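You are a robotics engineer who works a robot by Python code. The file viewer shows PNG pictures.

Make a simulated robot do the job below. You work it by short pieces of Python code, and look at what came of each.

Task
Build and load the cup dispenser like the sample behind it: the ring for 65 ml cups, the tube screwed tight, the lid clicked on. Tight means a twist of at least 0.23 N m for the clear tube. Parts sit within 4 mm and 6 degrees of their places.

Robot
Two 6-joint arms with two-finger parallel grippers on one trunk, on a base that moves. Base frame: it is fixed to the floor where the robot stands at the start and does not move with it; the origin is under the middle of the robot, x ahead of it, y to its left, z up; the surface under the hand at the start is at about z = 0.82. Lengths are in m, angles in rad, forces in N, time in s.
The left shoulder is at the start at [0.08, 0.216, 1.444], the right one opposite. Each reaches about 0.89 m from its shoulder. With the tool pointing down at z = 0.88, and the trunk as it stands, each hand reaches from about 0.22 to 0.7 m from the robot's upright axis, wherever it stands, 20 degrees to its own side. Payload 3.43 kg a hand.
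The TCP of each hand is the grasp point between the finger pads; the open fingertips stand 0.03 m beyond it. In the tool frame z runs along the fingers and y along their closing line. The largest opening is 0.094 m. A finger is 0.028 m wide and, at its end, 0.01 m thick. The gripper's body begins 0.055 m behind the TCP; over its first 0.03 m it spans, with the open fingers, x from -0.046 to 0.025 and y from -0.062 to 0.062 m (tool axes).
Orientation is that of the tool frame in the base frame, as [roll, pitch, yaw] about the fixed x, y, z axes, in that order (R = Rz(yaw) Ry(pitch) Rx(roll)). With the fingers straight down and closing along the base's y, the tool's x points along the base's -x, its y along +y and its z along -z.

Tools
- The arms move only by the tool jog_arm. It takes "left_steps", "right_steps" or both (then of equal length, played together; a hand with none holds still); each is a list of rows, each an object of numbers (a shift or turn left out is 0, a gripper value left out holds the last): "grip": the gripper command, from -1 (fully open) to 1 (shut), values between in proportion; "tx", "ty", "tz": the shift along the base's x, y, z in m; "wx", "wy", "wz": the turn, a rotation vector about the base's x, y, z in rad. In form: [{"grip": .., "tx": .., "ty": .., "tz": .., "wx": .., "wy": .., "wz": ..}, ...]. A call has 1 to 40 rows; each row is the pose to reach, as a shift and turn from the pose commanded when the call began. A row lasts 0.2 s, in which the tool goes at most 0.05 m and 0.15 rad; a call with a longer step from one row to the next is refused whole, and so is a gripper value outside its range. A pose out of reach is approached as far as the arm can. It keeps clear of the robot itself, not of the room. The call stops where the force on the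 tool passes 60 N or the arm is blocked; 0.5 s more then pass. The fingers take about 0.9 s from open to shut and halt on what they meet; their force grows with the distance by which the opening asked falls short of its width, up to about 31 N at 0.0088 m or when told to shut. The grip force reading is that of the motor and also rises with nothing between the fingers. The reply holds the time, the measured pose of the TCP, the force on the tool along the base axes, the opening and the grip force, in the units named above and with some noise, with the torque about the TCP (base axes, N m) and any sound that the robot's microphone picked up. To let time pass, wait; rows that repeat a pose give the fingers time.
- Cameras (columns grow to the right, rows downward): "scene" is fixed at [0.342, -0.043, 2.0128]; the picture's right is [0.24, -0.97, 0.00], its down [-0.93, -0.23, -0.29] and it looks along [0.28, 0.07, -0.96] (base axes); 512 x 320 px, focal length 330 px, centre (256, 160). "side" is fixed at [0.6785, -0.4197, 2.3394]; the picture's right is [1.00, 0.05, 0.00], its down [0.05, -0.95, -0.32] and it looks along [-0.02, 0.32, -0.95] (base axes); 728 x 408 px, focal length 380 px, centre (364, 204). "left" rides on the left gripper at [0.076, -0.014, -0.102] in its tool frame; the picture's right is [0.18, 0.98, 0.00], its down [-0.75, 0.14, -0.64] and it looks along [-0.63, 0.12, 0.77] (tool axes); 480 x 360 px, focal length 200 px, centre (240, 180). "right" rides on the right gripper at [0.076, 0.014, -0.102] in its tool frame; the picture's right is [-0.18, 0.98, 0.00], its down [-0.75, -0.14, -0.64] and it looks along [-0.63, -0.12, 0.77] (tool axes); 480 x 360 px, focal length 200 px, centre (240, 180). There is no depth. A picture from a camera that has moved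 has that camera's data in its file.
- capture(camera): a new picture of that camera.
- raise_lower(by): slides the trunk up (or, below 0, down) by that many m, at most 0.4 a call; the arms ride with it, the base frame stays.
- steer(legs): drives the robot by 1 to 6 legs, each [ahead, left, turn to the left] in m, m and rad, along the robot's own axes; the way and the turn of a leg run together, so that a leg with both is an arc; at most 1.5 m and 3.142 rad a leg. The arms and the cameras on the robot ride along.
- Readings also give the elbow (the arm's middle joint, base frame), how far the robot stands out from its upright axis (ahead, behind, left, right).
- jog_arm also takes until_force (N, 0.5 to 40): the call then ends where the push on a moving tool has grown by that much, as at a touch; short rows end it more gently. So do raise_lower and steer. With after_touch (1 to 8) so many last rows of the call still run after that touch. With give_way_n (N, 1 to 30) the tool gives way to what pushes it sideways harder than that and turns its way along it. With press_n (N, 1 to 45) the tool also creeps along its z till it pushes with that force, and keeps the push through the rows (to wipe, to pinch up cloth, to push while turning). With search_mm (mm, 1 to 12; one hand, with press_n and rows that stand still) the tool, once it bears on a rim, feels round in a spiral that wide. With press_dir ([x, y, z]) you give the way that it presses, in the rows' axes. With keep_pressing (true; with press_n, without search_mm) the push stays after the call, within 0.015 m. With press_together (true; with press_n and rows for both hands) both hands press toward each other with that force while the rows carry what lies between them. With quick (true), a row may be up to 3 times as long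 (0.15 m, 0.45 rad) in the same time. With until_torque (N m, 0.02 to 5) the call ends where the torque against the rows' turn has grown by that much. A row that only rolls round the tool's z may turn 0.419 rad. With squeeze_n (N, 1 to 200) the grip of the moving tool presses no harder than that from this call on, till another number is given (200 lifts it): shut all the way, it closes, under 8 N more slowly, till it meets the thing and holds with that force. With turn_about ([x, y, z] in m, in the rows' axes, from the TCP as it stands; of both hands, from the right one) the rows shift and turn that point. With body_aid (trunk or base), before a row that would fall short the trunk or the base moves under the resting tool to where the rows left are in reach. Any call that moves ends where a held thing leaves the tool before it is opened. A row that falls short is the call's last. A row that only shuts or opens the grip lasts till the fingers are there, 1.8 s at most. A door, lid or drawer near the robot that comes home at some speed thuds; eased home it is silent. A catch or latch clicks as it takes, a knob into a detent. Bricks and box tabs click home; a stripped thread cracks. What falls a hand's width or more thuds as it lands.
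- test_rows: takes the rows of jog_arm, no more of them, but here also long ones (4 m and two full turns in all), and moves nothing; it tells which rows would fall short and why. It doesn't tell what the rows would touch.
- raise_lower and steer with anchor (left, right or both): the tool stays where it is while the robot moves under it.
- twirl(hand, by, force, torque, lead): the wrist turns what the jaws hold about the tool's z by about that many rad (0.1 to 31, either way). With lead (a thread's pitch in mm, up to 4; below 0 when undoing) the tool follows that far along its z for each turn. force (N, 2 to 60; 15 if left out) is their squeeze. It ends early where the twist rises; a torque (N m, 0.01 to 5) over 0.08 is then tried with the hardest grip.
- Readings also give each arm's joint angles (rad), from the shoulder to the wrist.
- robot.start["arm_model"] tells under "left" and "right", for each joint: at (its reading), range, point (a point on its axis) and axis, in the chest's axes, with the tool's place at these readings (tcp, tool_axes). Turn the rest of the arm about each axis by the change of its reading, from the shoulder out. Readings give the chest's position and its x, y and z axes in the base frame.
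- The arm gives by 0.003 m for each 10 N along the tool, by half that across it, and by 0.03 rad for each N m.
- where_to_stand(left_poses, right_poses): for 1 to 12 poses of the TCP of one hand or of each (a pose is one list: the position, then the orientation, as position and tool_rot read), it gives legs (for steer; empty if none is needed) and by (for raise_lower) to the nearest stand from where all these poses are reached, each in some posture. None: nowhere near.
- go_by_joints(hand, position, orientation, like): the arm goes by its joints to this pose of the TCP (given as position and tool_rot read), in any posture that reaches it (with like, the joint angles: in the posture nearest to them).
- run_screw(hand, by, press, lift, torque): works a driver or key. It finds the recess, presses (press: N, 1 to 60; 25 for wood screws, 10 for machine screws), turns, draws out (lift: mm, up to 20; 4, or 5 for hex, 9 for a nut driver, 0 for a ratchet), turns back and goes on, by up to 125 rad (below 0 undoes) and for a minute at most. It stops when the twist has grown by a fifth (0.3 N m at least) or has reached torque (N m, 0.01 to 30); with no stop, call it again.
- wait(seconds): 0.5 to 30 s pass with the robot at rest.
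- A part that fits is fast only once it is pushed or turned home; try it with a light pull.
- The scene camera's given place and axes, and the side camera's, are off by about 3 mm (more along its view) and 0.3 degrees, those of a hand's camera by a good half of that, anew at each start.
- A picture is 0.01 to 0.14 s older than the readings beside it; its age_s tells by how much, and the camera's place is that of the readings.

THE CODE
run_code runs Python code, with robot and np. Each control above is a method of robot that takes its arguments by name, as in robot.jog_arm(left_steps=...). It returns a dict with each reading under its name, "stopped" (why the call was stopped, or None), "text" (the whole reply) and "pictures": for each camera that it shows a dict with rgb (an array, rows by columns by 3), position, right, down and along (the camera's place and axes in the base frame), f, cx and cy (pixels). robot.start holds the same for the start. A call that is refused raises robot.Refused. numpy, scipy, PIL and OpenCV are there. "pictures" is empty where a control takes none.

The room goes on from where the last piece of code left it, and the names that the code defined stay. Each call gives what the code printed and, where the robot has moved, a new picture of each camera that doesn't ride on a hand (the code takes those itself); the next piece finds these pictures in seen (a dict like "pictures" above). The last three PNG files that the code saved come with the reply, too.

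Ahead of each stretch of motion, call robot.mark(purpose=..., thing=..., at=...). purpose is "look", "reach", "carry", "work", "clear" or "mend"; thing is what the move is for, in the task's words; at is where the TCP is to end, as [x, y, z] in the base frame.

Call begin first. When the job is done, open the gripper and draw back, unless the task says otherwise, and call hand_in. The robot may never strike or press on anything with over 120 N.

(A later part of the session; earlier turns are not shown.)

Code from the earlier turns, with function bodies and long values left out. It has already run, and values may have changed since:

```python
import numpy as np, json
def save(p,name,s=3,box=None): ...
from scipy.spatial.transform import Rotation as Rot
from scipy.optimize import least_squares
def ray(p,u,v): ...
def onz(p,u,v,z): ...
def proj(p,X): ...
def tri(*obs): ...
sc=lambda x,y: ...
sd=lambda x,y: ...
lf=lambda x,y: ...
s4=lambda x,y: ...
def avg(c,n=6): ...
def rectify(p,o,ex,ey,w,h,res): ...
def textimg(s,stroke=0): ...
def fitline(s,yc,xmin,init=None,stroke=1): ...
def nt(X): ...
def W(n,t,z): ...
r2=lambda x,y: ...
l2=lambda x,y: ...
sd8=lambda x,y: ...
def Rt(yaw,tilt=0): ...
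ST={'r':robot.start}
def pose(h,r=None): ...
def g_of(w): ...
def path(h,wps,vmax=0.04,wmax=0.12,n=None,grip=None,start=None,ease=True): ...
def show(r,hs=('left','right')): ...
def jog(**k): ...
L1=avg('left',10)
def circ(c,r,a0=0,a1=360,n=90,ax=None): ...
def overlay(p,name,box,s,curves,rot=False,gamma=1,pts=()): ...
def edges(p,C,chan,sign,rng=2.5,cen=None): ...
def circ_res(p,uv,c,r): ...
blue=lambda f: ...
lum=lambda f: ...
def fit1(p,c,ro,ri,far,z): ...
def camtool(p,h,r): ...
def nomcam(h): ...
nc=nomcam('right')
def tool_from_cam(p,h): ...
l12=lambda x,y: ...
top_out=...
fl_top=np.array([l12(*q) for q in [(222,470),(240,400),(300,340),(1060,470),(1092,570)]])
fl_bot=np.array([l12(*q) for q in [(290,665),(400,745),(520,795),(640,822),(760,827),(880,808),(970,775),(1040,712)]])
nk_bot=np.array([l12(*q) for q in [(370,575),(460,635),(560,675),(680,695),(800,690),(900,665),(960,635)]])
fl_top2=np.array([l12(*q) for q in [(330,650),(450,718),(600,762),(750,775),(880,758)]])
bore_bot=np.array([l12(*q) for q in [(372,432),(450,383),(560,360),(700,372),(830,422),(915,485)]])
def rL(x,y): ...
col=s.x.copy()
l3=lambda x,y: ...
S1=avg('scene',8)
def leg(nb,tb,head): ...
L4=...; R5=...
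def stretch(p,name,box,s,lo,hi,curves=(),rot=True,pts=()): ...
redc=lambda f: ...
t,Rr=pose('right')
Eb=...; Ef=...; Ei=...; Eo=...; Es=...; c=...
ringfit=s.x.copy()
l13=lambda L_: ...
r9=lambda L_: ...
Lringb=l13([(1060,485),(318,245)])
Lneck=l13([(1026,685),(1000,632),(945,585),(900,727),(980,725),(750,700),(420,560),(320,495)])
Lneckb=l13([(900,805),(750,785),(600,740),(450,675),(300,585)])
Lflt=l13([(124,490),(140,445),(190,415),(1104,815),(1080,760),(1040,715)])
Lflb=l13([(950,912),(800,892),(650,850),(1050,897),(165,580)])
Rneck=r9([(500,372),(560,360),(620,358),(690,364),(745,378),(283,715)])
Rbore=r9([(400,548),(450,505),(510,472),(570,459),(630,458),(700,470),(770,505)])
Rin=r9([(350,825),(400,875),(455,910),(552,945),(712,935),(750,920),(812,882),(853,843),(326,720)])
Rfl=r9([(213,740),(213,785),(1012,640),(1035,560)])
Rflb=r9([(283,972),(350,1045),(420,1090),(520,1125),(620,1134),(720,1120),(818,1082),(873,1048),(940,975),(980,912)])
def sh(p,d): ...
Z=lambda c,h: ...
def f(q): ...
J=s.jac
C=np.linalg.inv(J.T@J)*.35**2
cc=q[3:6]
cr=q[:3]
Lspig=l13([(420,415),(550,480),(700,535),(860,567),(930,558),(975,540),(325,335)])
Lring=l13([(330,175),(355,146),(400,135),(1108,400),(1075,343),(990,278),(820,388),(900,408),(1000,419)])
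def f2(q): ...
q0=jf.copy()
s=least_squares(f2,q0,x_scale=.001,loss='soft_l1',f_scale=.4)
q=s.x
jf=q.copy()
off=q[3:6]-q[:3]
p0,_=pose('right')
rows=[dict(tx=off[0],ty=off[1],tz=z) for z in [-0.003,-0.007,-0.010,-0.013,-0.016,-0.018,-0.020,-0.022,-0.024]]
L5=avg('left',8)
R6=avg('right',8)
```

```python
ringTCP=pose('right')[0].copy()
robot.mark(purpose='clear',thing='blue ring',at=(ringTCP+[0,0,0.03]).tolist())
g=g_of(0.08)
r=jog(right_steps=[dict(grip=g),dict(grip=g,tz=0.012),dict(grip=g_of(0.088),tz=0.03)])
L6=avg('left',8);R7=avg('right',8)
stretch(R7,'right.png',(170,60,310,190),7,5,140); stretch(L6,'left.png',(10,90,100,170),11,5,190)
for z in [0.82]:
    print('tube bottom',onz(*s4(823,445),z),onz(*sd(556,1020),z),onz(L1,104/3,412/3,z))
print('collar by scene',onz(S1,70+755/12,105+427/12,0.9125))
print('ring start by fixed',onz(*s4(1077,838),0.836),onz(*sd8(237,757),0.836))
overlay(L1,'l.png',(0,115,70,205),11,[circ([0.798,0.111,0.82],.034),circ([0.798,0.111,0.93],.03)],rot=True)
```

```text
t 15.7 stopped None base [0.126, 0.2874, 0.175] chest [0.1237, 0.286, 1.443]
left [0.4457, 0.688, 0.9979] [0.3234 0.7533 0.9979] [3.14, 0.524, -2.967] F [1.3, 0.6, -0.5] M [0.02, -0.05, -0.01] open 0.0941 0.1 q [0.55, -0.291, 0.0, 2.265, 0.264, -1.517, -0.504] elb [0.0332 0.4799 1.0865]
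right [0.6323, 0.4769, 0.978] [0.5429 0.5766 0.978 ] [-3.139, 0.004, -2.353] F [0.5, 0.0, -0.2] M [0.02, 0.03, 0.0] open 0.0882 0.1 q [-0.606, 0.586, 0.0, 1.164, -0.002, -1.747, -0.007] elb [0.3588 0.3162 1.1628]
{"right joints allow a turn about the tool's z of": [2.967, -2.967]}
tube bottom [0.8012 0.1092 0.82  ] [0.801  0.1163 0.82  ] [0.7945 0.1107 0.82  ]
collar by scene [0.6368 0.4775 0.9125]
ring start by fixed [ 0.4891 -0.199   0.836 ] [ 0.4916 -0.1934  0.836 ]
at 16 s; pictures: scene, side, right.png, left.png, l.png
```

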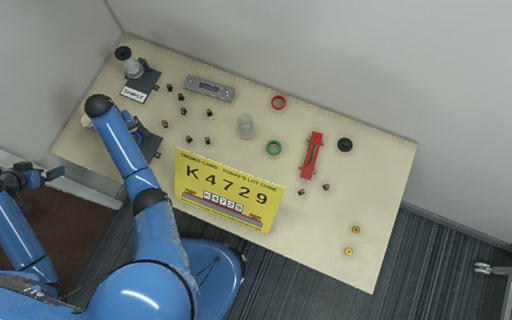

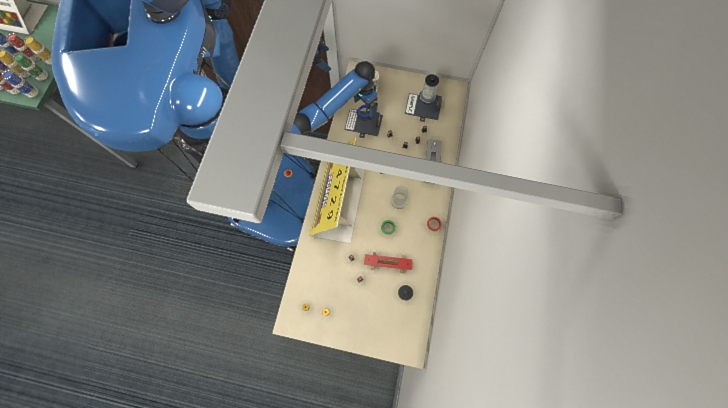

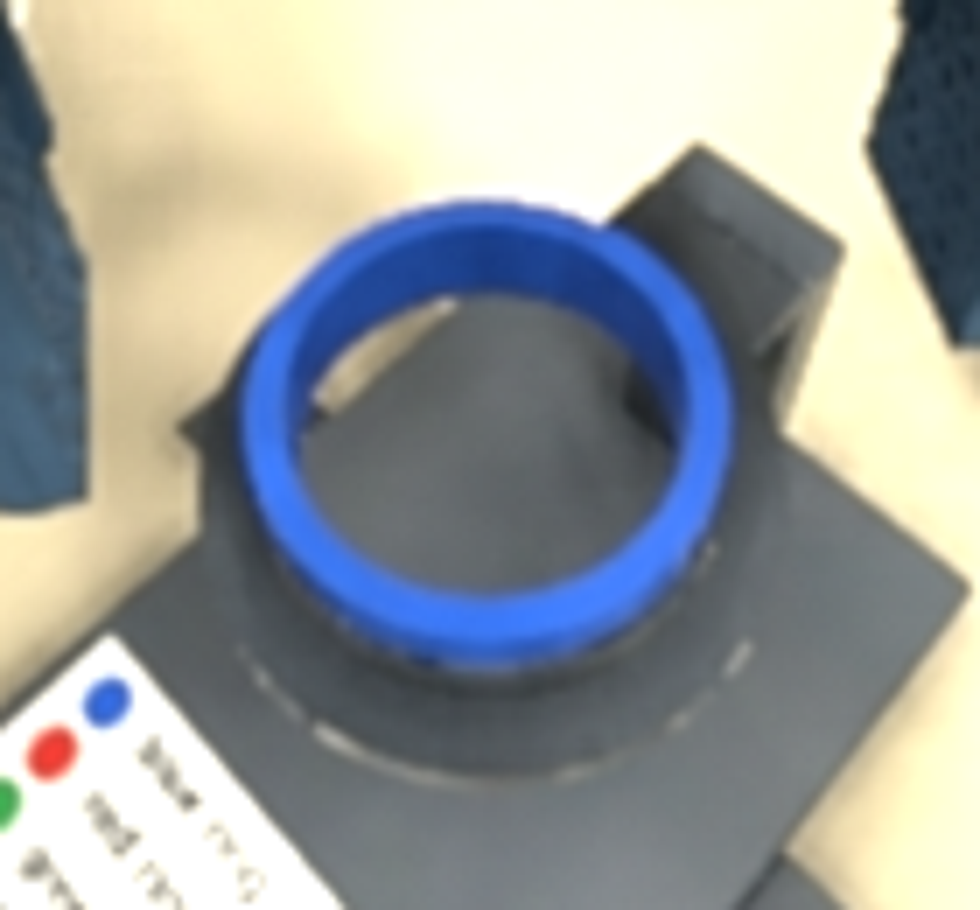

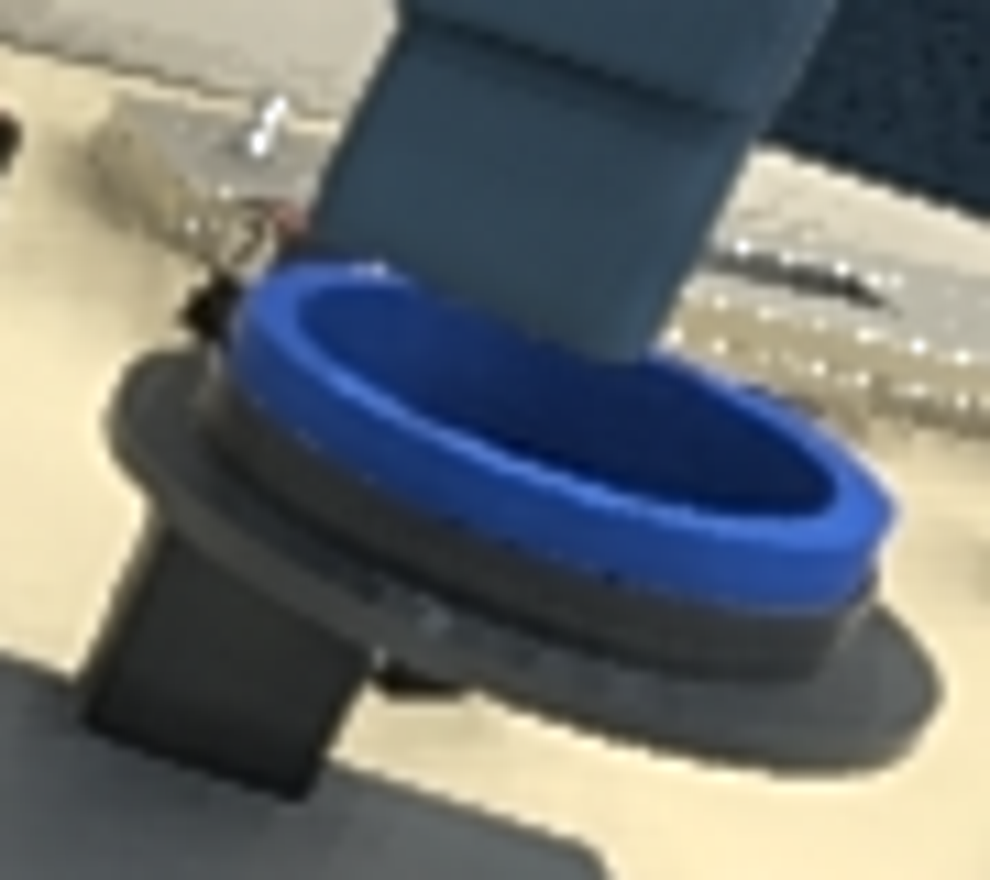

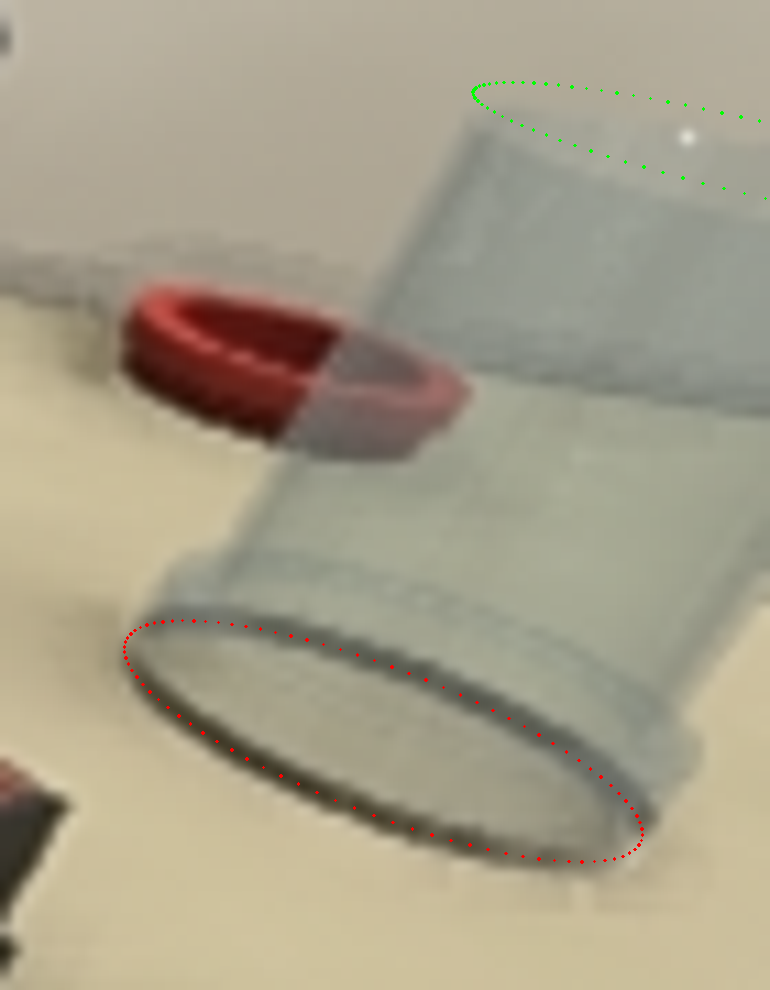

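```python
AM=robot.start['arm_model']
def fk(h,q,r=None):
    r=r or ST['r']; m=AM[h]; Rr=np.eye(3); t=np.zeros(3); pts=[]
    for i in range(7):
        a=np.array(m['axis'][i]); p=np.array(m['point'][i]); pts.append(Rr@p+t)
        if np.linalg.norm(a)>0:
            Q=Rot.from_rotvec(a/np.linalg.norm(a)*(q[i]-m['at'][i])).as_matrix(); t=t+Rr@(p-Q@p); Rr=Rr@Q
    C=np.array(r['chest axes']).T; c=np.array(r['chest position'])
    return C@(Rr@np.array(m['tcp'])+t)+c, C@Rr@np.array(m['tool_axes']).T, np.array(pts)@C.T+c
def ik(h,p,Rw,q0,r=None):
    def f(x):
        t,Rr,_=fk(h,np.insert(x,2,0),r); return np.r_[t-p,.2*Rot.from_matrix(Rr@Rw.T).as_rotvec()]
    s=least_squares(f,np.delete(q0,2)); return np.insert(s.x,2,0),np.linalg.norm(s.fun)
cardtop=np.array([W(0.5534,0.379,1.05)*(1-a)+W(0.570,0.02,1.05)*a for a in np.linspace(0,1,40)])
def clear(h,rows,r=None,start=None,q=None,verbose=True):
    p0,Rr=start or pose(h); q=np.array(ST['r'][h+'_joint angles']) if q is None else q; out=[]
    for w in rows:
        p=p0+[w.get(k,0) for k in ('tx','ty','tz')]; Rw=Rot.from_rotvec([w.get(k,0) for k in ('wx','wy','wz')]).as_matrix()@Rr
        q,e=ik(h,p,Rw,q,r); t,_,P=fk(h,q,r); ax=(P[5]-P[4])/np.linalg.norm(P[5]-P[4])
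        seg=np.r_[np.linspace(P[4]-ax*.09,P[5],25),np.linspace(P[1],P[3],20)]
        hand=np.array([p+Rw@np.array(v) for v in [(.1,0,-.1),(.09,.03,-.09),(.09,-.03,-.09),(-.046,.062,-.055),(-.046,-.062,-.055),(.025,.062,-.055),(.025,-.062,-.055),(0,0,.03)]])
        dist=lambda A_:np.linalg.norm(A_[:,None]-cardtop[None],axis=2).min()
        out.append((dist(seg),dist(hand)))
        if verbose: print(nt(p),np.round(q,2),'err %.4f arm %.3f hand %.3f'%(e,*out[-1]))
    return np.min(out,0),q
print(fk('right',ST['r']['right_joint angles'])[0],pose('right')[0])
tubeP=np.array([0.7975,0.110,0.925])
hovT=np.array([tubeP[0],tubeP[1],0.972])
rr=path('right',[(W(0.66,0.50,0.995),Rt(75)),(W(0.75,0.35,0.99),Rt(130)),(hovT,Rt(165))],wmax=0.145,grip=-1)
print(clear('right',rr+[{**rr[-1],'tz':rr[-1]['tz']-0.052}])[0]); print(robot.test_rows(right_steps=rr+[{**rr[-1],'tz':rr[-1]['tz']-0.055}])['text'])
```

```text
[0.631  0.4759 0.9768] [0.6323 0.4769 0.978 ]
[0.56   0.5675 0.9809] [-0.57  0.6   0.    1.15 -0.   -1.75 -0.1 ] err 0.0000 arm 0.153 hand 0.099
[0.5939 0.5489 0.9868] [-0.5   0.63  0.    1.12 -0.   -1.75 -0.3 ] err 0.0000 arm 0.139 hand 0.086
[0.6266 0.5287 0.9919] [-0.44  0.66  0.    1.08 -0.   -1.74 -0.51] err 0.0000 arm 0.130 hand 0.081
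[0.6532 0.5073 0.9948] [-0.38  0.68  0.    1.06  0.   -1.74 -0.71] err 0.0000 arm 0.125 hand 0.080
[0.6724 0.4852 0.9949] [-0.33  0.68  0.    1.06  0.   -1.74 -0.9 ] err 0.0000 arm 0.122 hand 0.097
[0.6902 0.4636 0.9946] [-0.28  0.68  0.    1.05  0.   -1.73 -1.09] err 0.0000 arm 0.120 hand 0.094
[0.7067 0.4421 0.9941] [-0.23  0.69  0.    1.04  0.   -1.73 -1.28] err 0.0000 arm 0.119 hand 0.103
[0.7214 0.4206 0.9934] [-0.19  0.69  0.    1.03  0.   -1.72 -1.47] err 0.0000 arm 0.118 hand 0.109
[0.7337 0.3986 0.9925] [-0.14  0.69  0.    1.02  0.   -1.72 -1.65] err 0.0000 arm 0.117 hand 0.106
[0.7433 0.3759 0.9914] [-0.1   0.69  0.    1.03  0.   -1.72 -1.84] err 0.0000 arm 0.114 hand 0.113
[0.7496 0.3523 0.9901] [-0.06  0.67  0.    1.05  0.   -1.73 -2.02] err 0.0000 arm 0.111 hand 0.119
[0.7538 0.3279 0.988 ] [-0.02  0.65  0.    1.08  0.   -1.74 -2.21] err 0.0000 arm 0.107 hand 0.125
[0.7579 0.3031 0.9844] [ 0.03  0.64  0.    1.1   0.   -1.74 -2.39] err 0.0000 arm 0.103 hand 0.132
[0.762  0.2781 0.9796] [ 0.07  0.62  0.    1.11  0.   -1.73 -2.58] err 0.0000 arm 0.100 hand 0.141
[0.766  0.2529 0.9742] [ 0.12  0.61  0.    1.11  0.   -1.72 -2.76] err 0.0000 arm 0.096 hand 0.151
[0.7676 0.2428 0.972 ] [ 0.14  0.61  0.    1.1   0.   -1.72 -2.84] err 0.0000 arm 0.095 hand 0.155
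[0.7676 0.2428 0.92  ] [ 0.14  0.62  0.    0.92  0.   -1.54 -2.84] err 0.0000 arm 0.081 hand 0.171
[0.0808 0.08  ]
every row is in reach
at 16 s; pictures: scene, side
```

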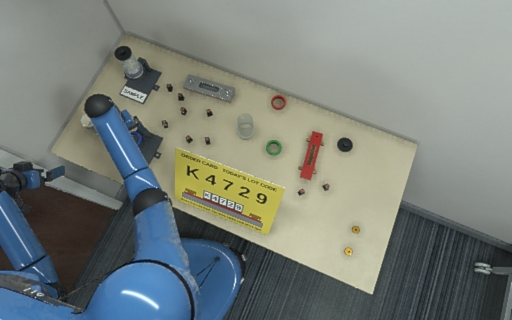

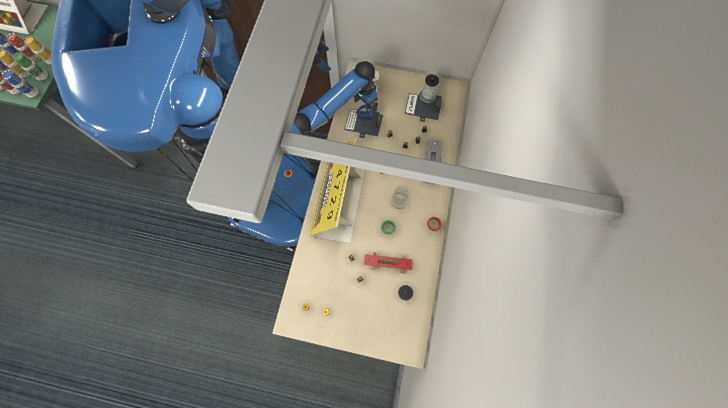

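```python
robot.mark(purpose='reach',thing='clear tube',at=[0.7975,0.110,0.92])
r=jog(right_steps=rr)
R8=avg('right',10)
overlay(R8,'right.png',(150,50,330,210),7,[circ([0.7975,0.110,0.82],.0345),circ([0.7975,0.110,0.925],.0305)],rot=True)
save(R8,'r2.png',2)
```

```text
t 19.4 stopped None base [0.126, 0.2874, 0.175] chest [0.1237, 0.2859, 1.443]
left [0.4457, 0.6879, 0.9979] [0.3234 0.7532 0.9979] [3.14, 0.524, -2.967] F [-0.5, 0.8, 0.0] M [0.02, 0.01, -0.01] open 0.0941 0.0 q [0.55, -0.291, 0.0, 2.265, 0.264, -1.517, -0.504] elb [0.0332 0.4799 1.0865]
right [0.7997, 0.1108, 0.9716] [0.7696 0.244  0.9716] [3.138, 0.002, -0.262] F [-0.4, -0.4, 0.3] M [0.03, 0.05, -0.01] open 0.0941 0.1 q [0.134, 0.611, 0.0, 1.1, -0.002, -1.714, -2.838] elb [0.4569 0.176  1.1683]
{"right joints allow a turn about the tool's z of": [5.76, -0.175]}
at 19 s; pictures: scene, side, right.png, r2.png
```

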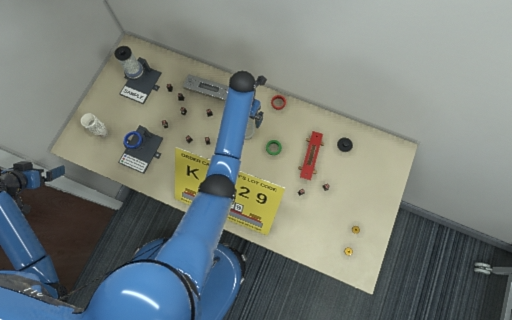

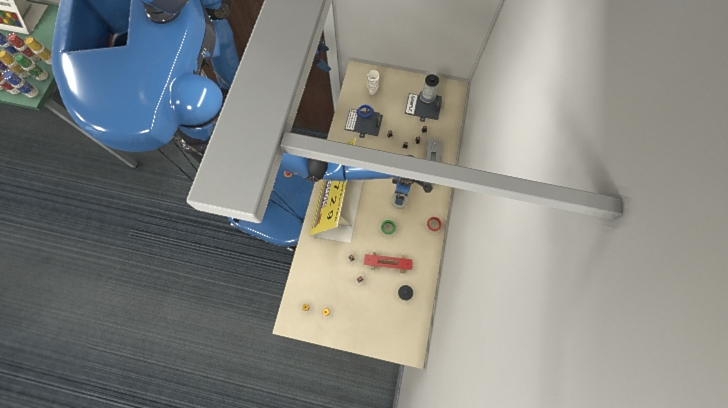

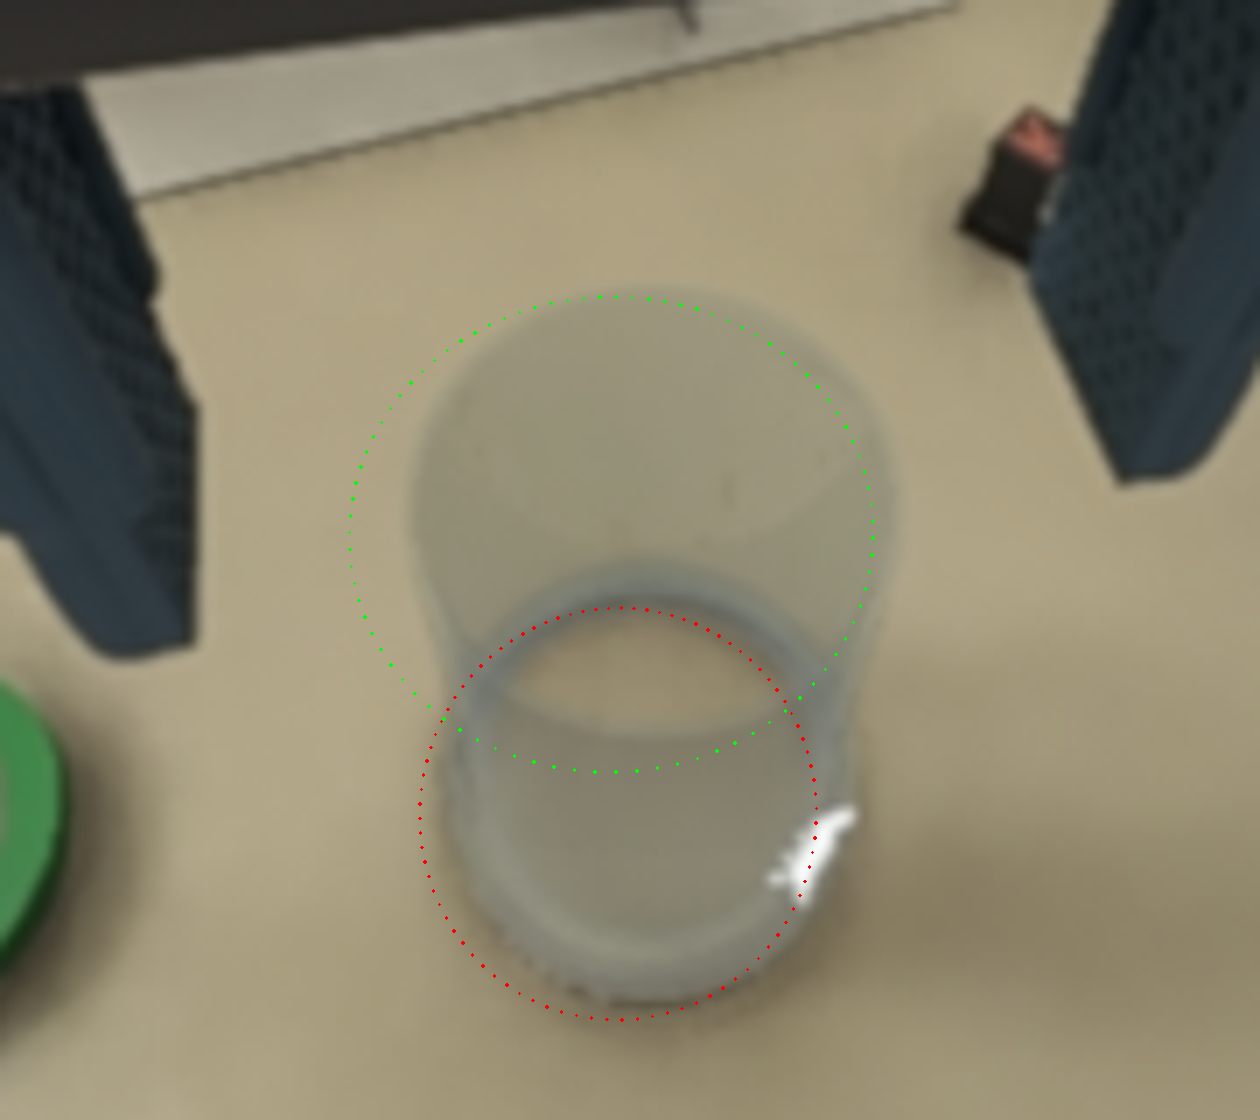

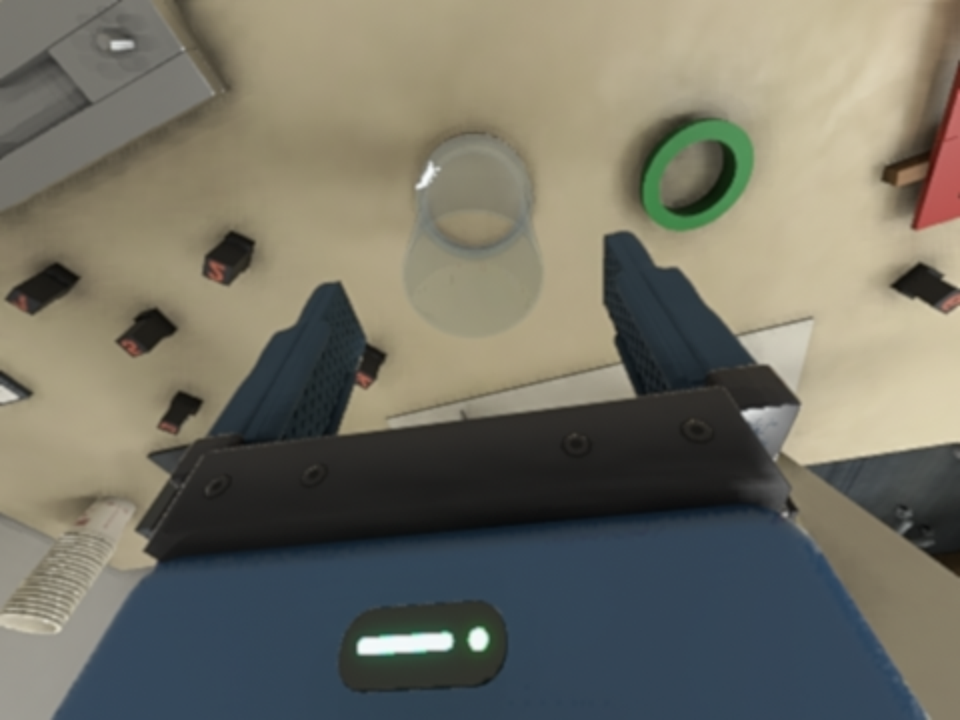

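```python
r7=lambda L_:np.array([(330-x/7,210-y/7) for x,y in L_])
Tt=r7([(408,505),(430,405),(500,325),(580,293),(655,285),(740,298),(820,342),(880,415),(903,505)])
Tn=r7([(570,722),(655,737),(740,724)])
Tb=r7([(650,1003),(570,990),(490,930),(450,840),(740,980),(810,925),(853,830)])
Tf=r7([(650,600),(570,620),(740,622)])
f=lambda q:np.r_[circ_res(R8,Tt,q[:3],q[3]),circ_res(R8,Tn,q[:3],q[3]-q[5]),circ_res(R8,Tb,np.r_[q[:2],0.819],q[4]),circ_res(R8,Tf,np.r_[q[:2],0.819],q[4]-.0015),(q[5]-.002)/.001]
s=least_squares(f,[0.7975,0.114,0.925,.03,.034,.002],x_scale=.001); tq=s.x; print(tq,np.std(s.fun))
def tooltrue(p,h):
    # tool pose consistent with the picture, using the mount checked against the fingertips
    t,Rr=tool_from_cam(p,h); return t+Rr@np.array([0.0005,-0.0026,0]) if h=='right' else t,Rr
t,Rr=tooltrue(R8,'right'); print('tool',t,'tube in tool',Rr.T@(tq[:3]-t))
t5,R5r=tooltrue(R5,'right'); print('ring in tool earlier',R5r.T@(jf[:3]-t5))
yb=R8['f32'][...,0]-R8['f32'][...,2]; yb=yb/R8['f32'].mean(2)
q=dict(R8); q['rgb']=np.repeat((np.clip((yb-0.1)/0.25,0,1)*255).astype(np.uint8)[...,None],3,2)
overlay(q,'right.png',(185,55,290,180),9,[circ(np.r_[tq[:2],.819],tq[4]),circ(tq[:3],tq[3])],rot=True)
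overlay(L1,'l.png',(0,115,70,205),11,[circ(np.r_[tq[:2],.819]+[0.0017,0.0024,0],tq[4]),circ(tq[:3]+[0.0017,0.0024,0],tq[3])],rot=True)
```

```text
[0.797  0.1159 0.924  0.0301 0.0354 0.0008] 0.5145414199184501
tool [0.801  0.1134 0.9712] tube in tool [-0.0044 -0.0015  0.0472]
ring in tool earlier [-0.0025  0.0002  0.0252]
at 19 s; pictures: right.png, l.png
```

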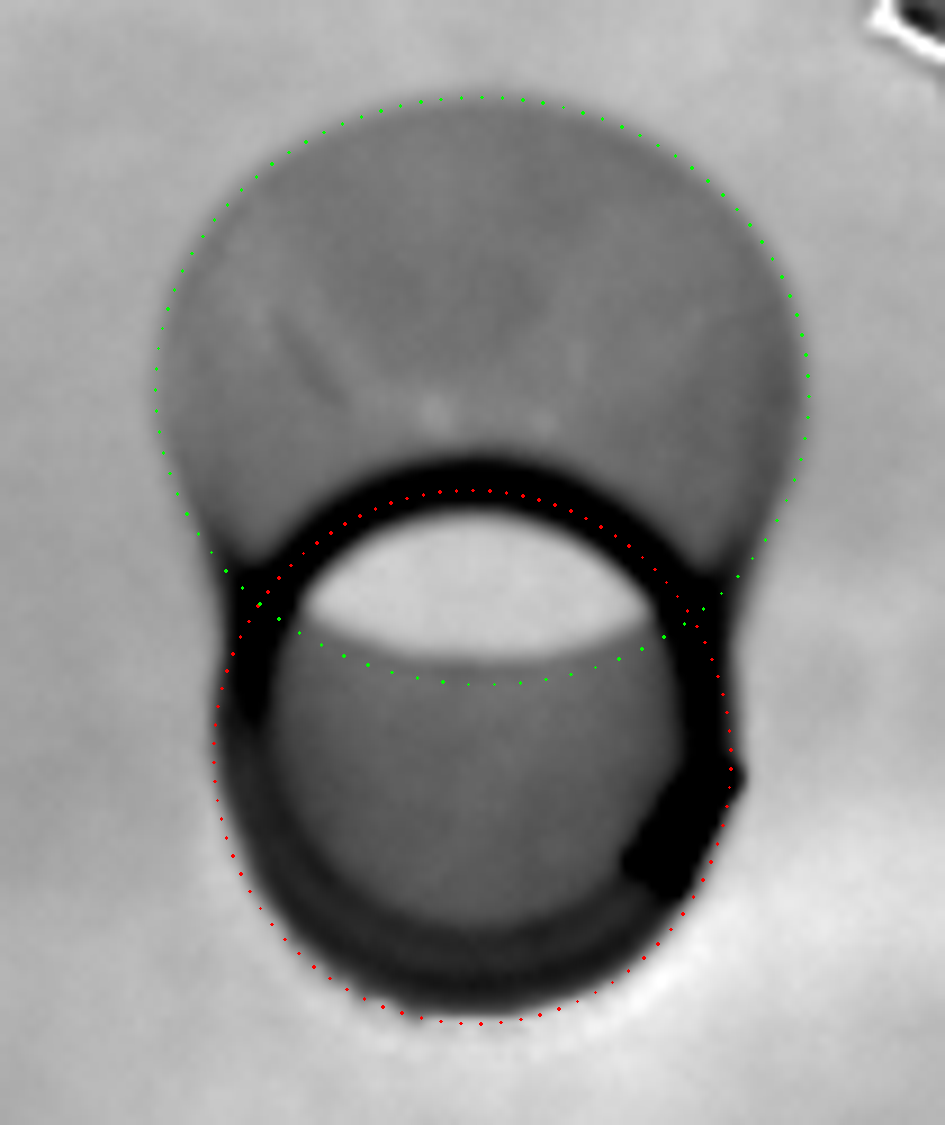

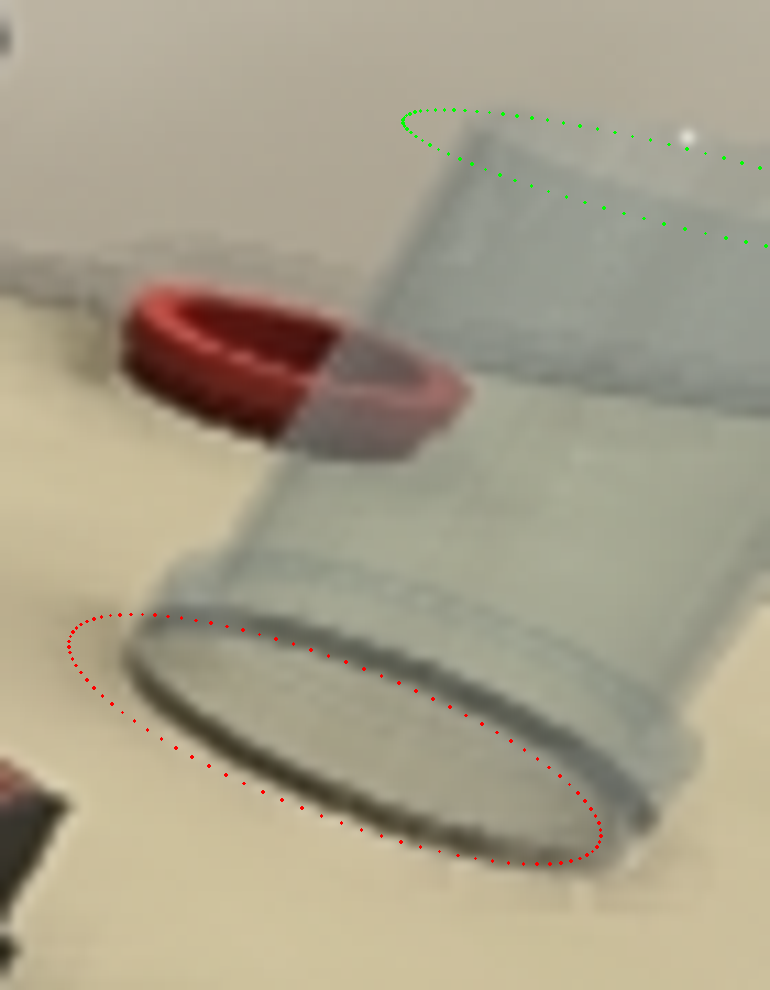

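```python
for nm,w,pa,pb in [('R8',.0941,(302.1,117.9),(170,140.6)),('R1',.0822,(293.3,119.5),(177.5,139.8)),('R2',.0583,(276,122.6),(193.1,137.7))]:
    a=onz(nc,*pa,.03);b=onz(nc,*pb,.03); print(nm,w,a,b,'gap',a[1]-b[1],'mid',(a[1]+b[1])/2)
for nm,pa,pb in [('R8far',(330-198/7,210-405/7),(330-1028/7,210-272/7)),('R1far',(293.7,152.2),(189.5,168))]:
    a=onz(nc,*pa,.03);b=onz(nc,*pb,.03); print(nm,a,b,'gap',a[1]-b[1],'mid',(a[1]+b[1])/2)
t,Rr=pose('right'); print(camtool(R8,'right',ST['r'])[0], fk('right',ST['r']['right_joint angles'])[0])
ratio=lambda f:(f[...,0]-f[...,2])/f.mean(2)
c=tq[:3].copy(); ro=tq[3]; rb=tq[4]
for it in range(3):
    E1=edges(R8,circ(c,ro,165-110,165+110,50),ratio,1,2.5,c); E2=edges(R8,circ(c,ro-.002,165+150,165+210,12),ratio,-1,2.5,c)
    cb=np.r_[c[:2],.819]; E3=edges(R8,circ(cb,rb,165+115,165+215,25),ratio,1,2.5,cb); E4=edges(R8,circ(cb,rb-.004,165-35,165+35,12),ratio,-1,2.5,cb)
    f=lambda q:np.r_[circ_res(R8,E1,q[:3],q[3]),circ_res(R8,E2,q[:3],q[3]-q[5]),circ_res(R8,E3,np.r_[q[:2],0.819],q[4]),circ_res(R8,E4,np.r_[q[:2],0.819],q[6])]
    s=least_squares(f,np.r_[c,ro,rb,.002,.031],x_scale=.001,loss='soft_l1',f_scale=.3); c=s.x[:3];ro=s.x[3];rb=s.x[4]; print(s.x,np.std(s.fun))
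t,Rr=tooltrue(R8,'right'); print('tube in tool',Rr.T@(c-t))
fy=np.array([proj(nc,[x,y,z]) for x,y,z in [(0,0,0)]]); 
overlay(R8,'a.png',(150,100,215,185),12,[],gamma=.5); overlay(R8,'b.png',(275,100,340,185),12,[],gamma=.5)
```

```text
R8 0.0941 [0.0138 0.0455 0.03  ] [ 0.0142 -0.0503  0.03  ] gap 0.09576492339758785 mid -0.002411787786575026
R1 0.0822 [0.0138 0.0395 0.03  ] [ 0.0138 -0.0446  0.03  ] gap 0.08413591359329023 mid -0.0025265615296811185
R2 0.0583 [0.0137 0.0277 0.03  ] [ 0.0133 -0.0327  0.03  ] gap 0.0604256235334083 mid -0.0025121694274562456
R8far [-0.014   0.0455  0.03  ] [-0.0146 -0.0511  0.03  ] gap 0.09658148596281196 mid -0.0028217067387572535
R1far [-0.0129  0.0394  0.03  ] [-0.0124 -0.0448  0.03  ] gap 0.0842018494644668 mid -0.002706588552370468
[ 0.076   0.014  -0.1016] [0.7967 0.111  0.9703]
[0.7961 0.1163 0.9232 0.0301 0.0358 0.0014 0.031 ] 0.2870445906796768
[0.7964 0.1161 0.9238 0.03   0.0354 0.0015 0.0313] 0.26199253984367304
[0.7965 0.1161 0.9239 0.03   0.0354 0.0015 0.0314] 0.2566418149020167
tube in tool [-0.005  -0.0015  0.0473]
at 19 s; pictures: a.png, b.png
```

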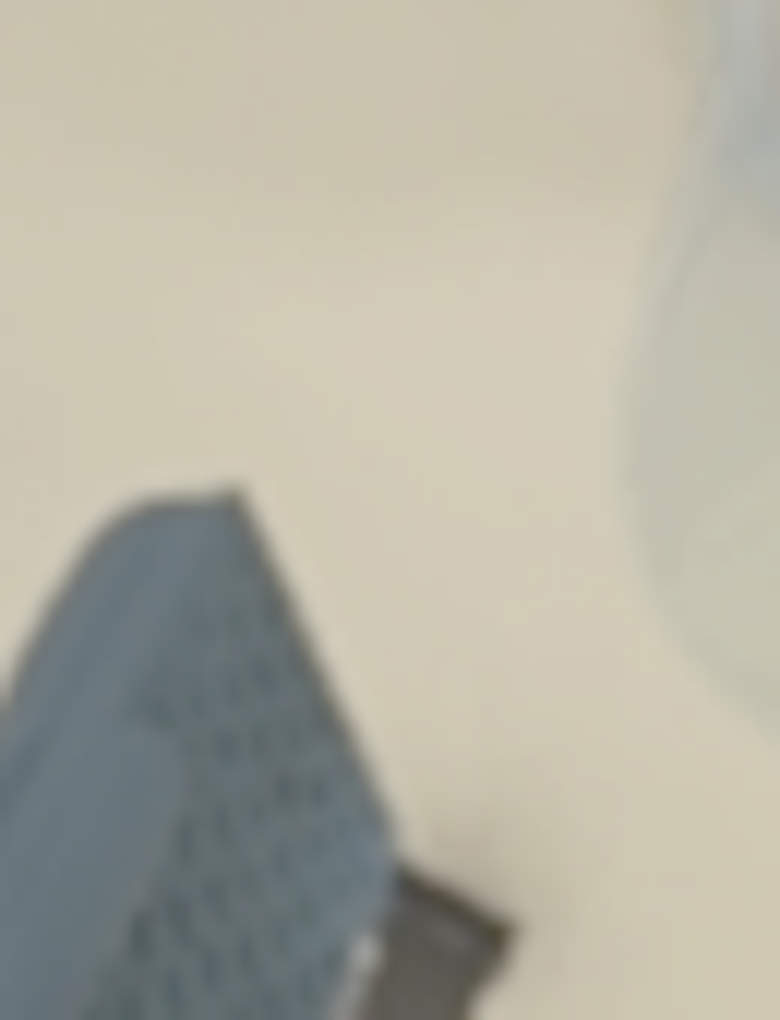

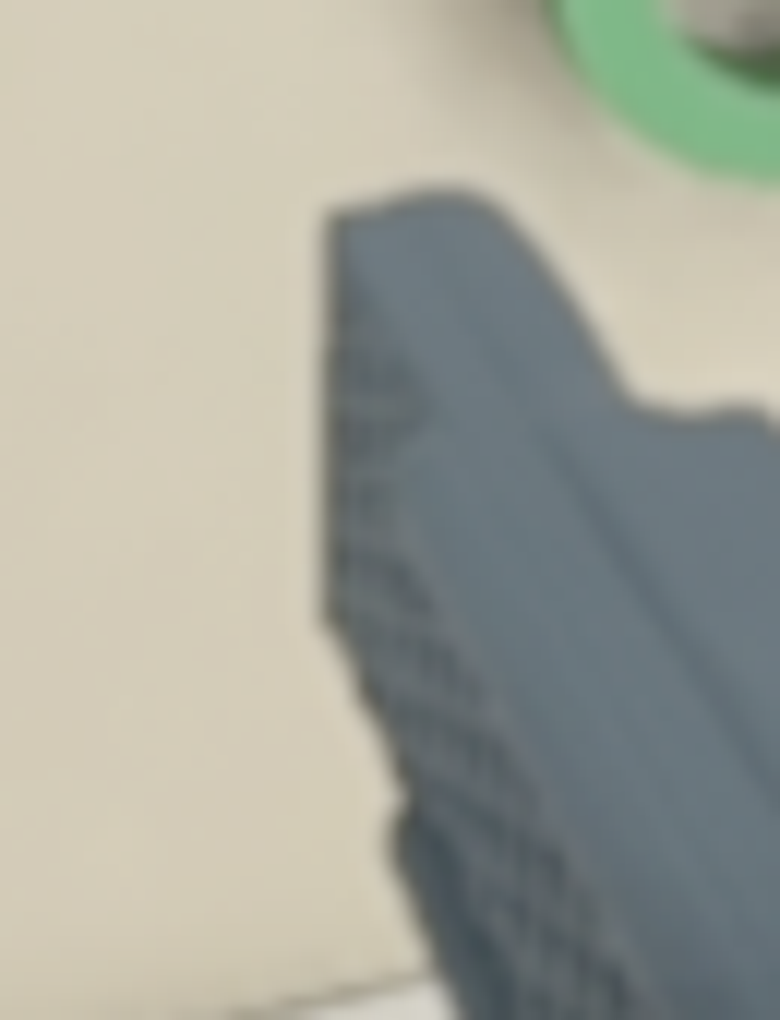

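```python
p0,Rr=pose('right'); d=Rr@np.array([-0.0048,-0.0015,0]); d[2]=-0.054
robot.mark(purpose='reach',thing='clear tube',at=(p0+d).tolist())
rows=[dict(tx=d[0],ty=d[1],tz=d[2]*k,grip=g_of(w)) for k,w in [(0.25,0.088),(0.6,0.08),(0.9,0.074),(1,0.072)]]+[dict(tx=d[0],ty=d[1],tz=d[2],grip=1)]
r=jog(right_steps=rows,squeeze_n=25)
R9=avg('right',10)
def ratioim(p,lo=.1,hi=.35):
    q=dict(p); q['rgb']=np.repeat((np.clip((ratio(p['f32'])-lo)/(hi-lo),0,1)*255).astype(np.uint8)[...,None],3,2); return q
t,Rr=tooltrue(R9,'right'); print(t)
cur=[circ(np.r_[t[:2],.819],.0354),circ(np.r_[t[:2],.924],.030)]
overlay(R9,'right.png',(150,60,330,230),6,cur,rot=True); overlay(ratioim(R9),'r2.png',(150,60,330,230),6,cur,rot=True)
```

```text
t 21.1 stopped None base [0.126, 0.2874, 0.175] chest [0.1233, 0.2858, 1.443]
left [0.4455, 0.6878, 0.998] [0.3232 0.753  0.998 ] [3.14, 0.524, -2.967] F [0.4, 0.3, 0.1] M [-0.03, -0.02, -0.02] open 0.0941 0.0 q [0.55, -0.291, 0.0, 2.265, 0.264, -1.517, -0.504] elb [0.0332 0.4799 1.0865]
right [0.7935, 0.1132, 0.916] [0.7631 0.2453 0.916 ] [3.14, 0.0, -0.262] F [-0.2, -0.3, 1.1] M [-0.01, -0.02, 0.02] open 0.06 23.4 q [0.131, 0.6, 0.0, 0.948, -0.002, -1.548, -2.833] elb [0.4537 0.1768 1.1691]
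{"right joints allow a turn about the tool's z of": [5.76, -0.175]}
[0.7949 0.1138 0.916 ]
at 21 s; pictures: scene, side, right.png, r2.png
```

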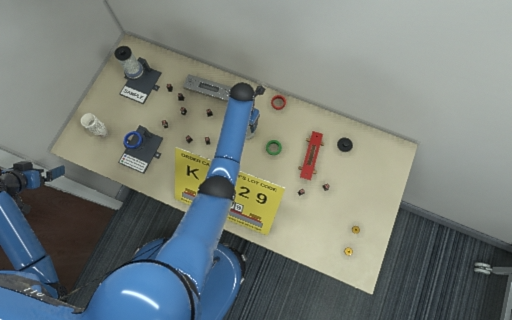

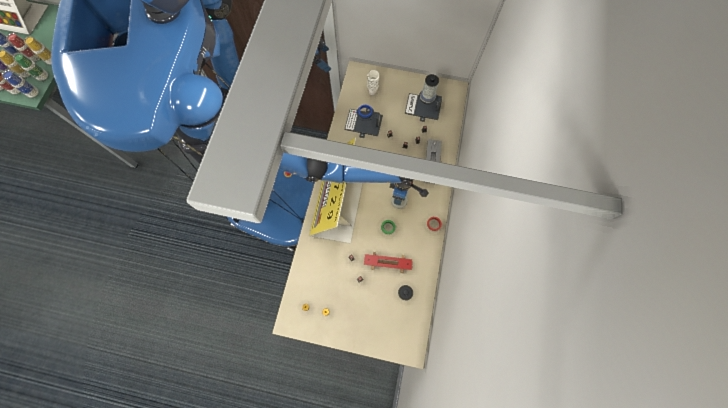

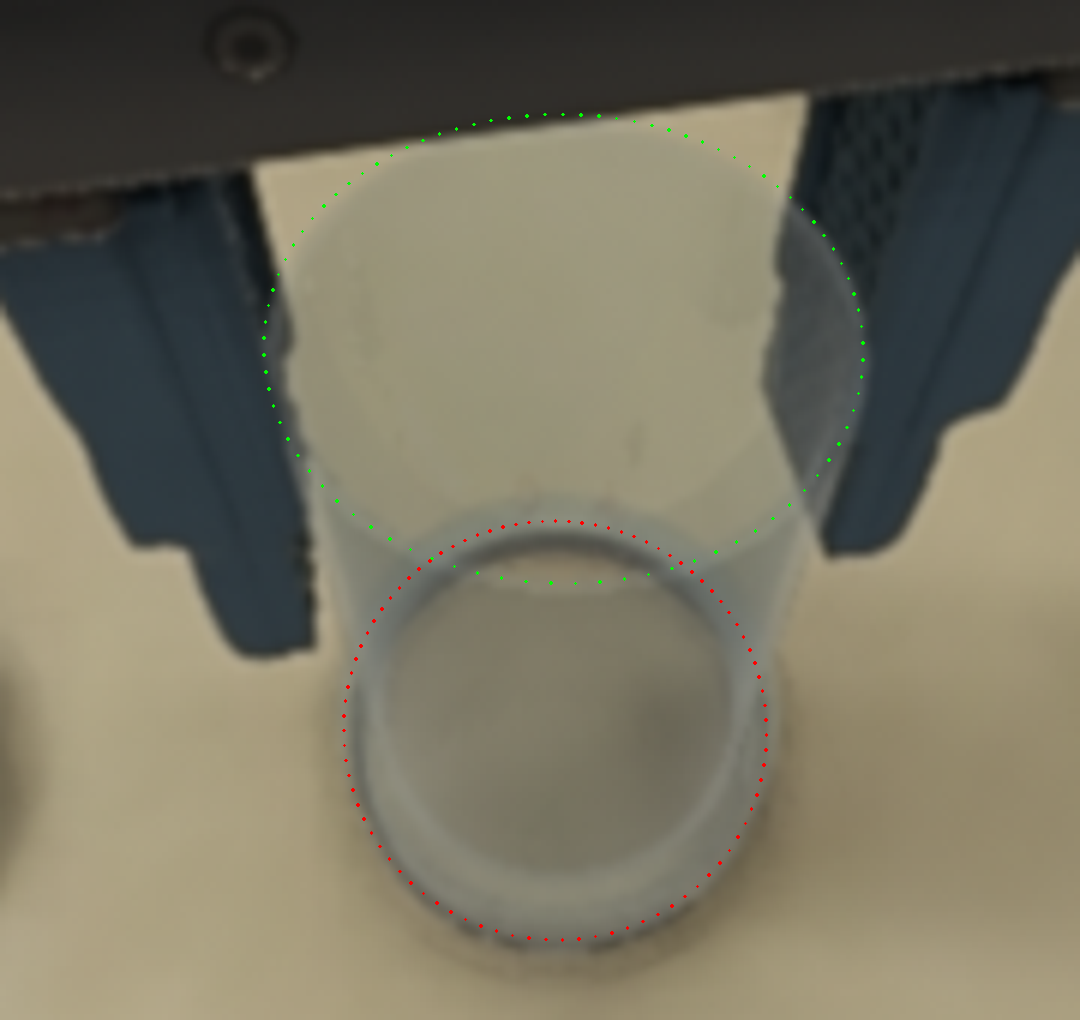

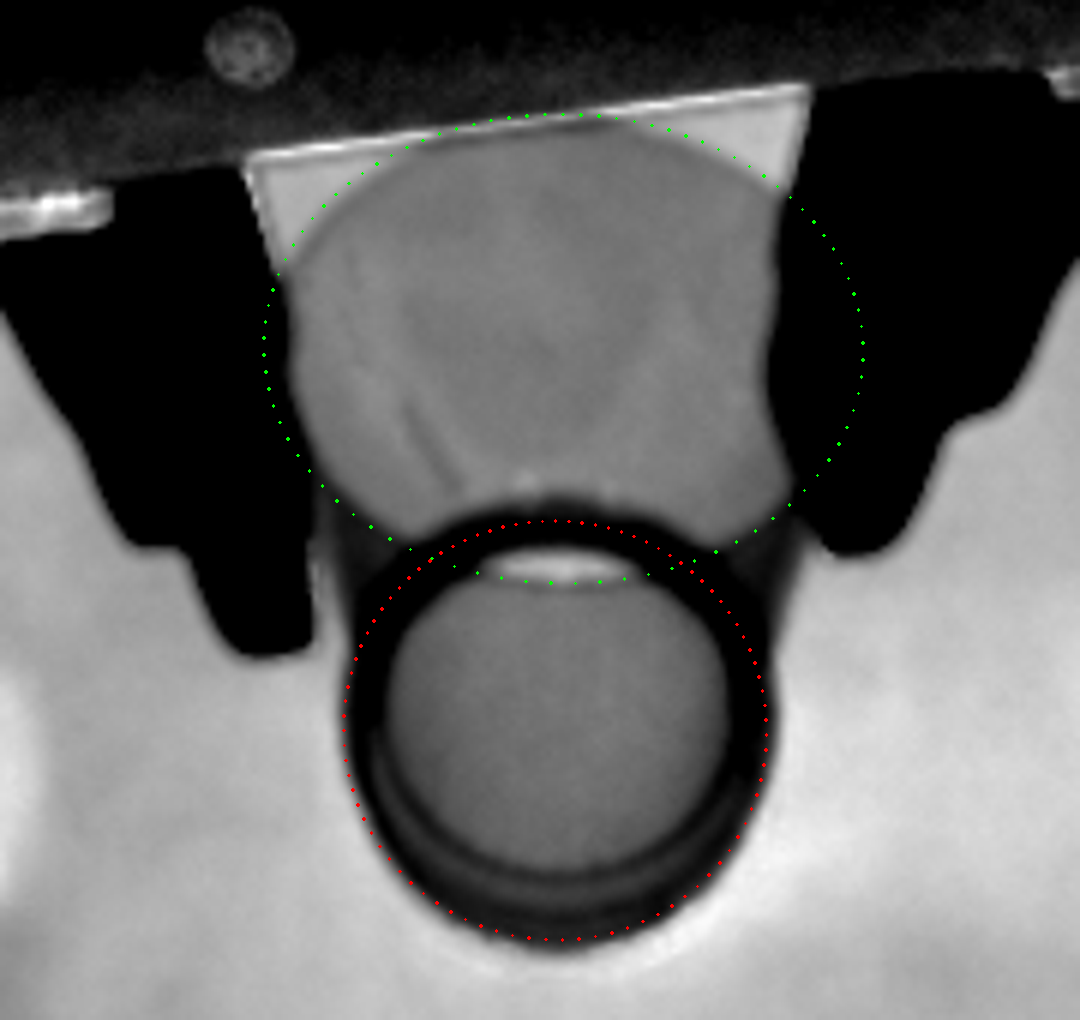

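```python
hovC=np.array([0.6345,0.478,1.029])
rr=path('right',[(W(0.762,0.262,0.965),Rt(167)),(W(0.735,0.37,1.02),Rt(179)),(W(0.65,0.50,1.033),Rt(195)),(hovC,Rt(208))])
print(clear('right',rr)[0]); t=robot.test_rows(right_steps=rr)['text']; print(t)
if t.startswith('every'):
    robot.mark(purpose='carry',thing='clear tube',at=[0.6345,0.478,1.005])
    r=jog(right_steps=rr)
    L7=avg('left',10);R10=avg('right',10)
    overlay(R10,'right.png',(180,60,300,170),10,[],rot=True,gamma=.6); stretch(L7,'left.png',(5,90,105,200),10,5,190)
```

```text
[0.7634 0.2493 0.9352] [ 0.12  0.61  0.    1.   -0.   -1.6  -2.83] err 0.0000 arm 0.084 hand 0.162
[0.7612 0.2661 0.9703] [ 0.09  0.61  0.    1.1   0.   -1.71 -2.84] err 0.0000 arm 0.095 hand 0.153
[0.7545 0.2968 0.9936] [ 0.04  0.62  0.    1.15  0.   -1.78 -2.84] err 0.0000 arm 0.104 hand 0.149
[0.7457 0.3316 1.0095] [-0.03  0.64  0.    1.17  0.   -1.81 -2.85] err 0.0000 arm 0.111 hand 0.143
[0.7356 0.3681 1.0197] [-0.09  0.66  0.    1.17  0.   -1.83 -2.85] err 0.0000 arm 0.118 hand 0.137
[0.7207 0.404  1.0252] [-0.16  0.67  0.    1.16  0.   -1.83 -2.85] err 0.0000 arm 0.124 hand 0.136
[0.7003 0.4374 1.0292] [-0.23  0.67  0.    1.17  0.   -1.85 -2.86] err 0.0000 arm 0.129 hand 0.125
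[0.6768 0.4687 1.0319] [-0.3   0.67  0.    1.19  0.   -1.86 -2.85] err 0.0000 arm 0.133 hand 0.110
[0.6513 0.4986 1.033 ] [-0.37  0.67  0.    1.19  0.   -1.86 -2.86] err 0.0000 arm 0.139 hand 0.100
[0.6232 0.526  1.0328] [-0.44  0.66  0.    1.21  0.   -1.87 -2.86] err 0.0000 arm 0.146 hand 0.099
[0.592  0.5498 1.032 ] [-0.51  0.65  0.    1.23  0.   -1.88 -2.86] err 0.0000 arm 0.156 hand 0.106
[0.5586 0.5705 1.0301] [-0.58  0.63  0.    1.25  0.   -1.88 -2.85] err 0.0000 arm 0.170 hand 0.120
[0.5449 0.5781 1.029 ] [-0.6   0.62  0.    1.26  0.   -1.89 -2.85] err 0.0000 arm 0.176 hand 0.127
[0.0835 0.0995]
every row is in reach
t 22.9 stopped stopped in row 7 (right hand): the held thing left the tool; the commanded pose is now the measured one base [0.126, 0.2875, 0.175] chest [0.1252, 0.2836, 1.444]
left [0.4447, 0.6867, 1.0003] [0.3226 0.7518 1.0003] [3.139, 0.525, -2.969] F [0.5, -0.6, 0.8] M [-0.01, -0.02, 0.01] open 0.0941 0.1 q [0.55, -0.291, 0.0, 2.265, 0.265, -1.517, -0.504] elb [0.0332 0.4799 1.0865]
right [0.7827, 0.2598, 1.023] [0.7277 0.388  1.023 ] [3.134, -0.004, 0.021] F [0.3, -0.2, -0.1] M [0.01, 0.0, 0.01] open 0.0201 0.0 q [-0.14, 0.658, 0.0, 1.182, -0.01, -1.836, -2.847] elb [0.4445 0.2423 1.1761]
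{"right joints allow a turn about the tool's z of": [5.76, -0.175], 'stopped in row 7 (right hand)': 'the held thing left the tool; the commanded pose is now the measured one'}
at 23 s; pictures: scene, side, right.png, left.png
```

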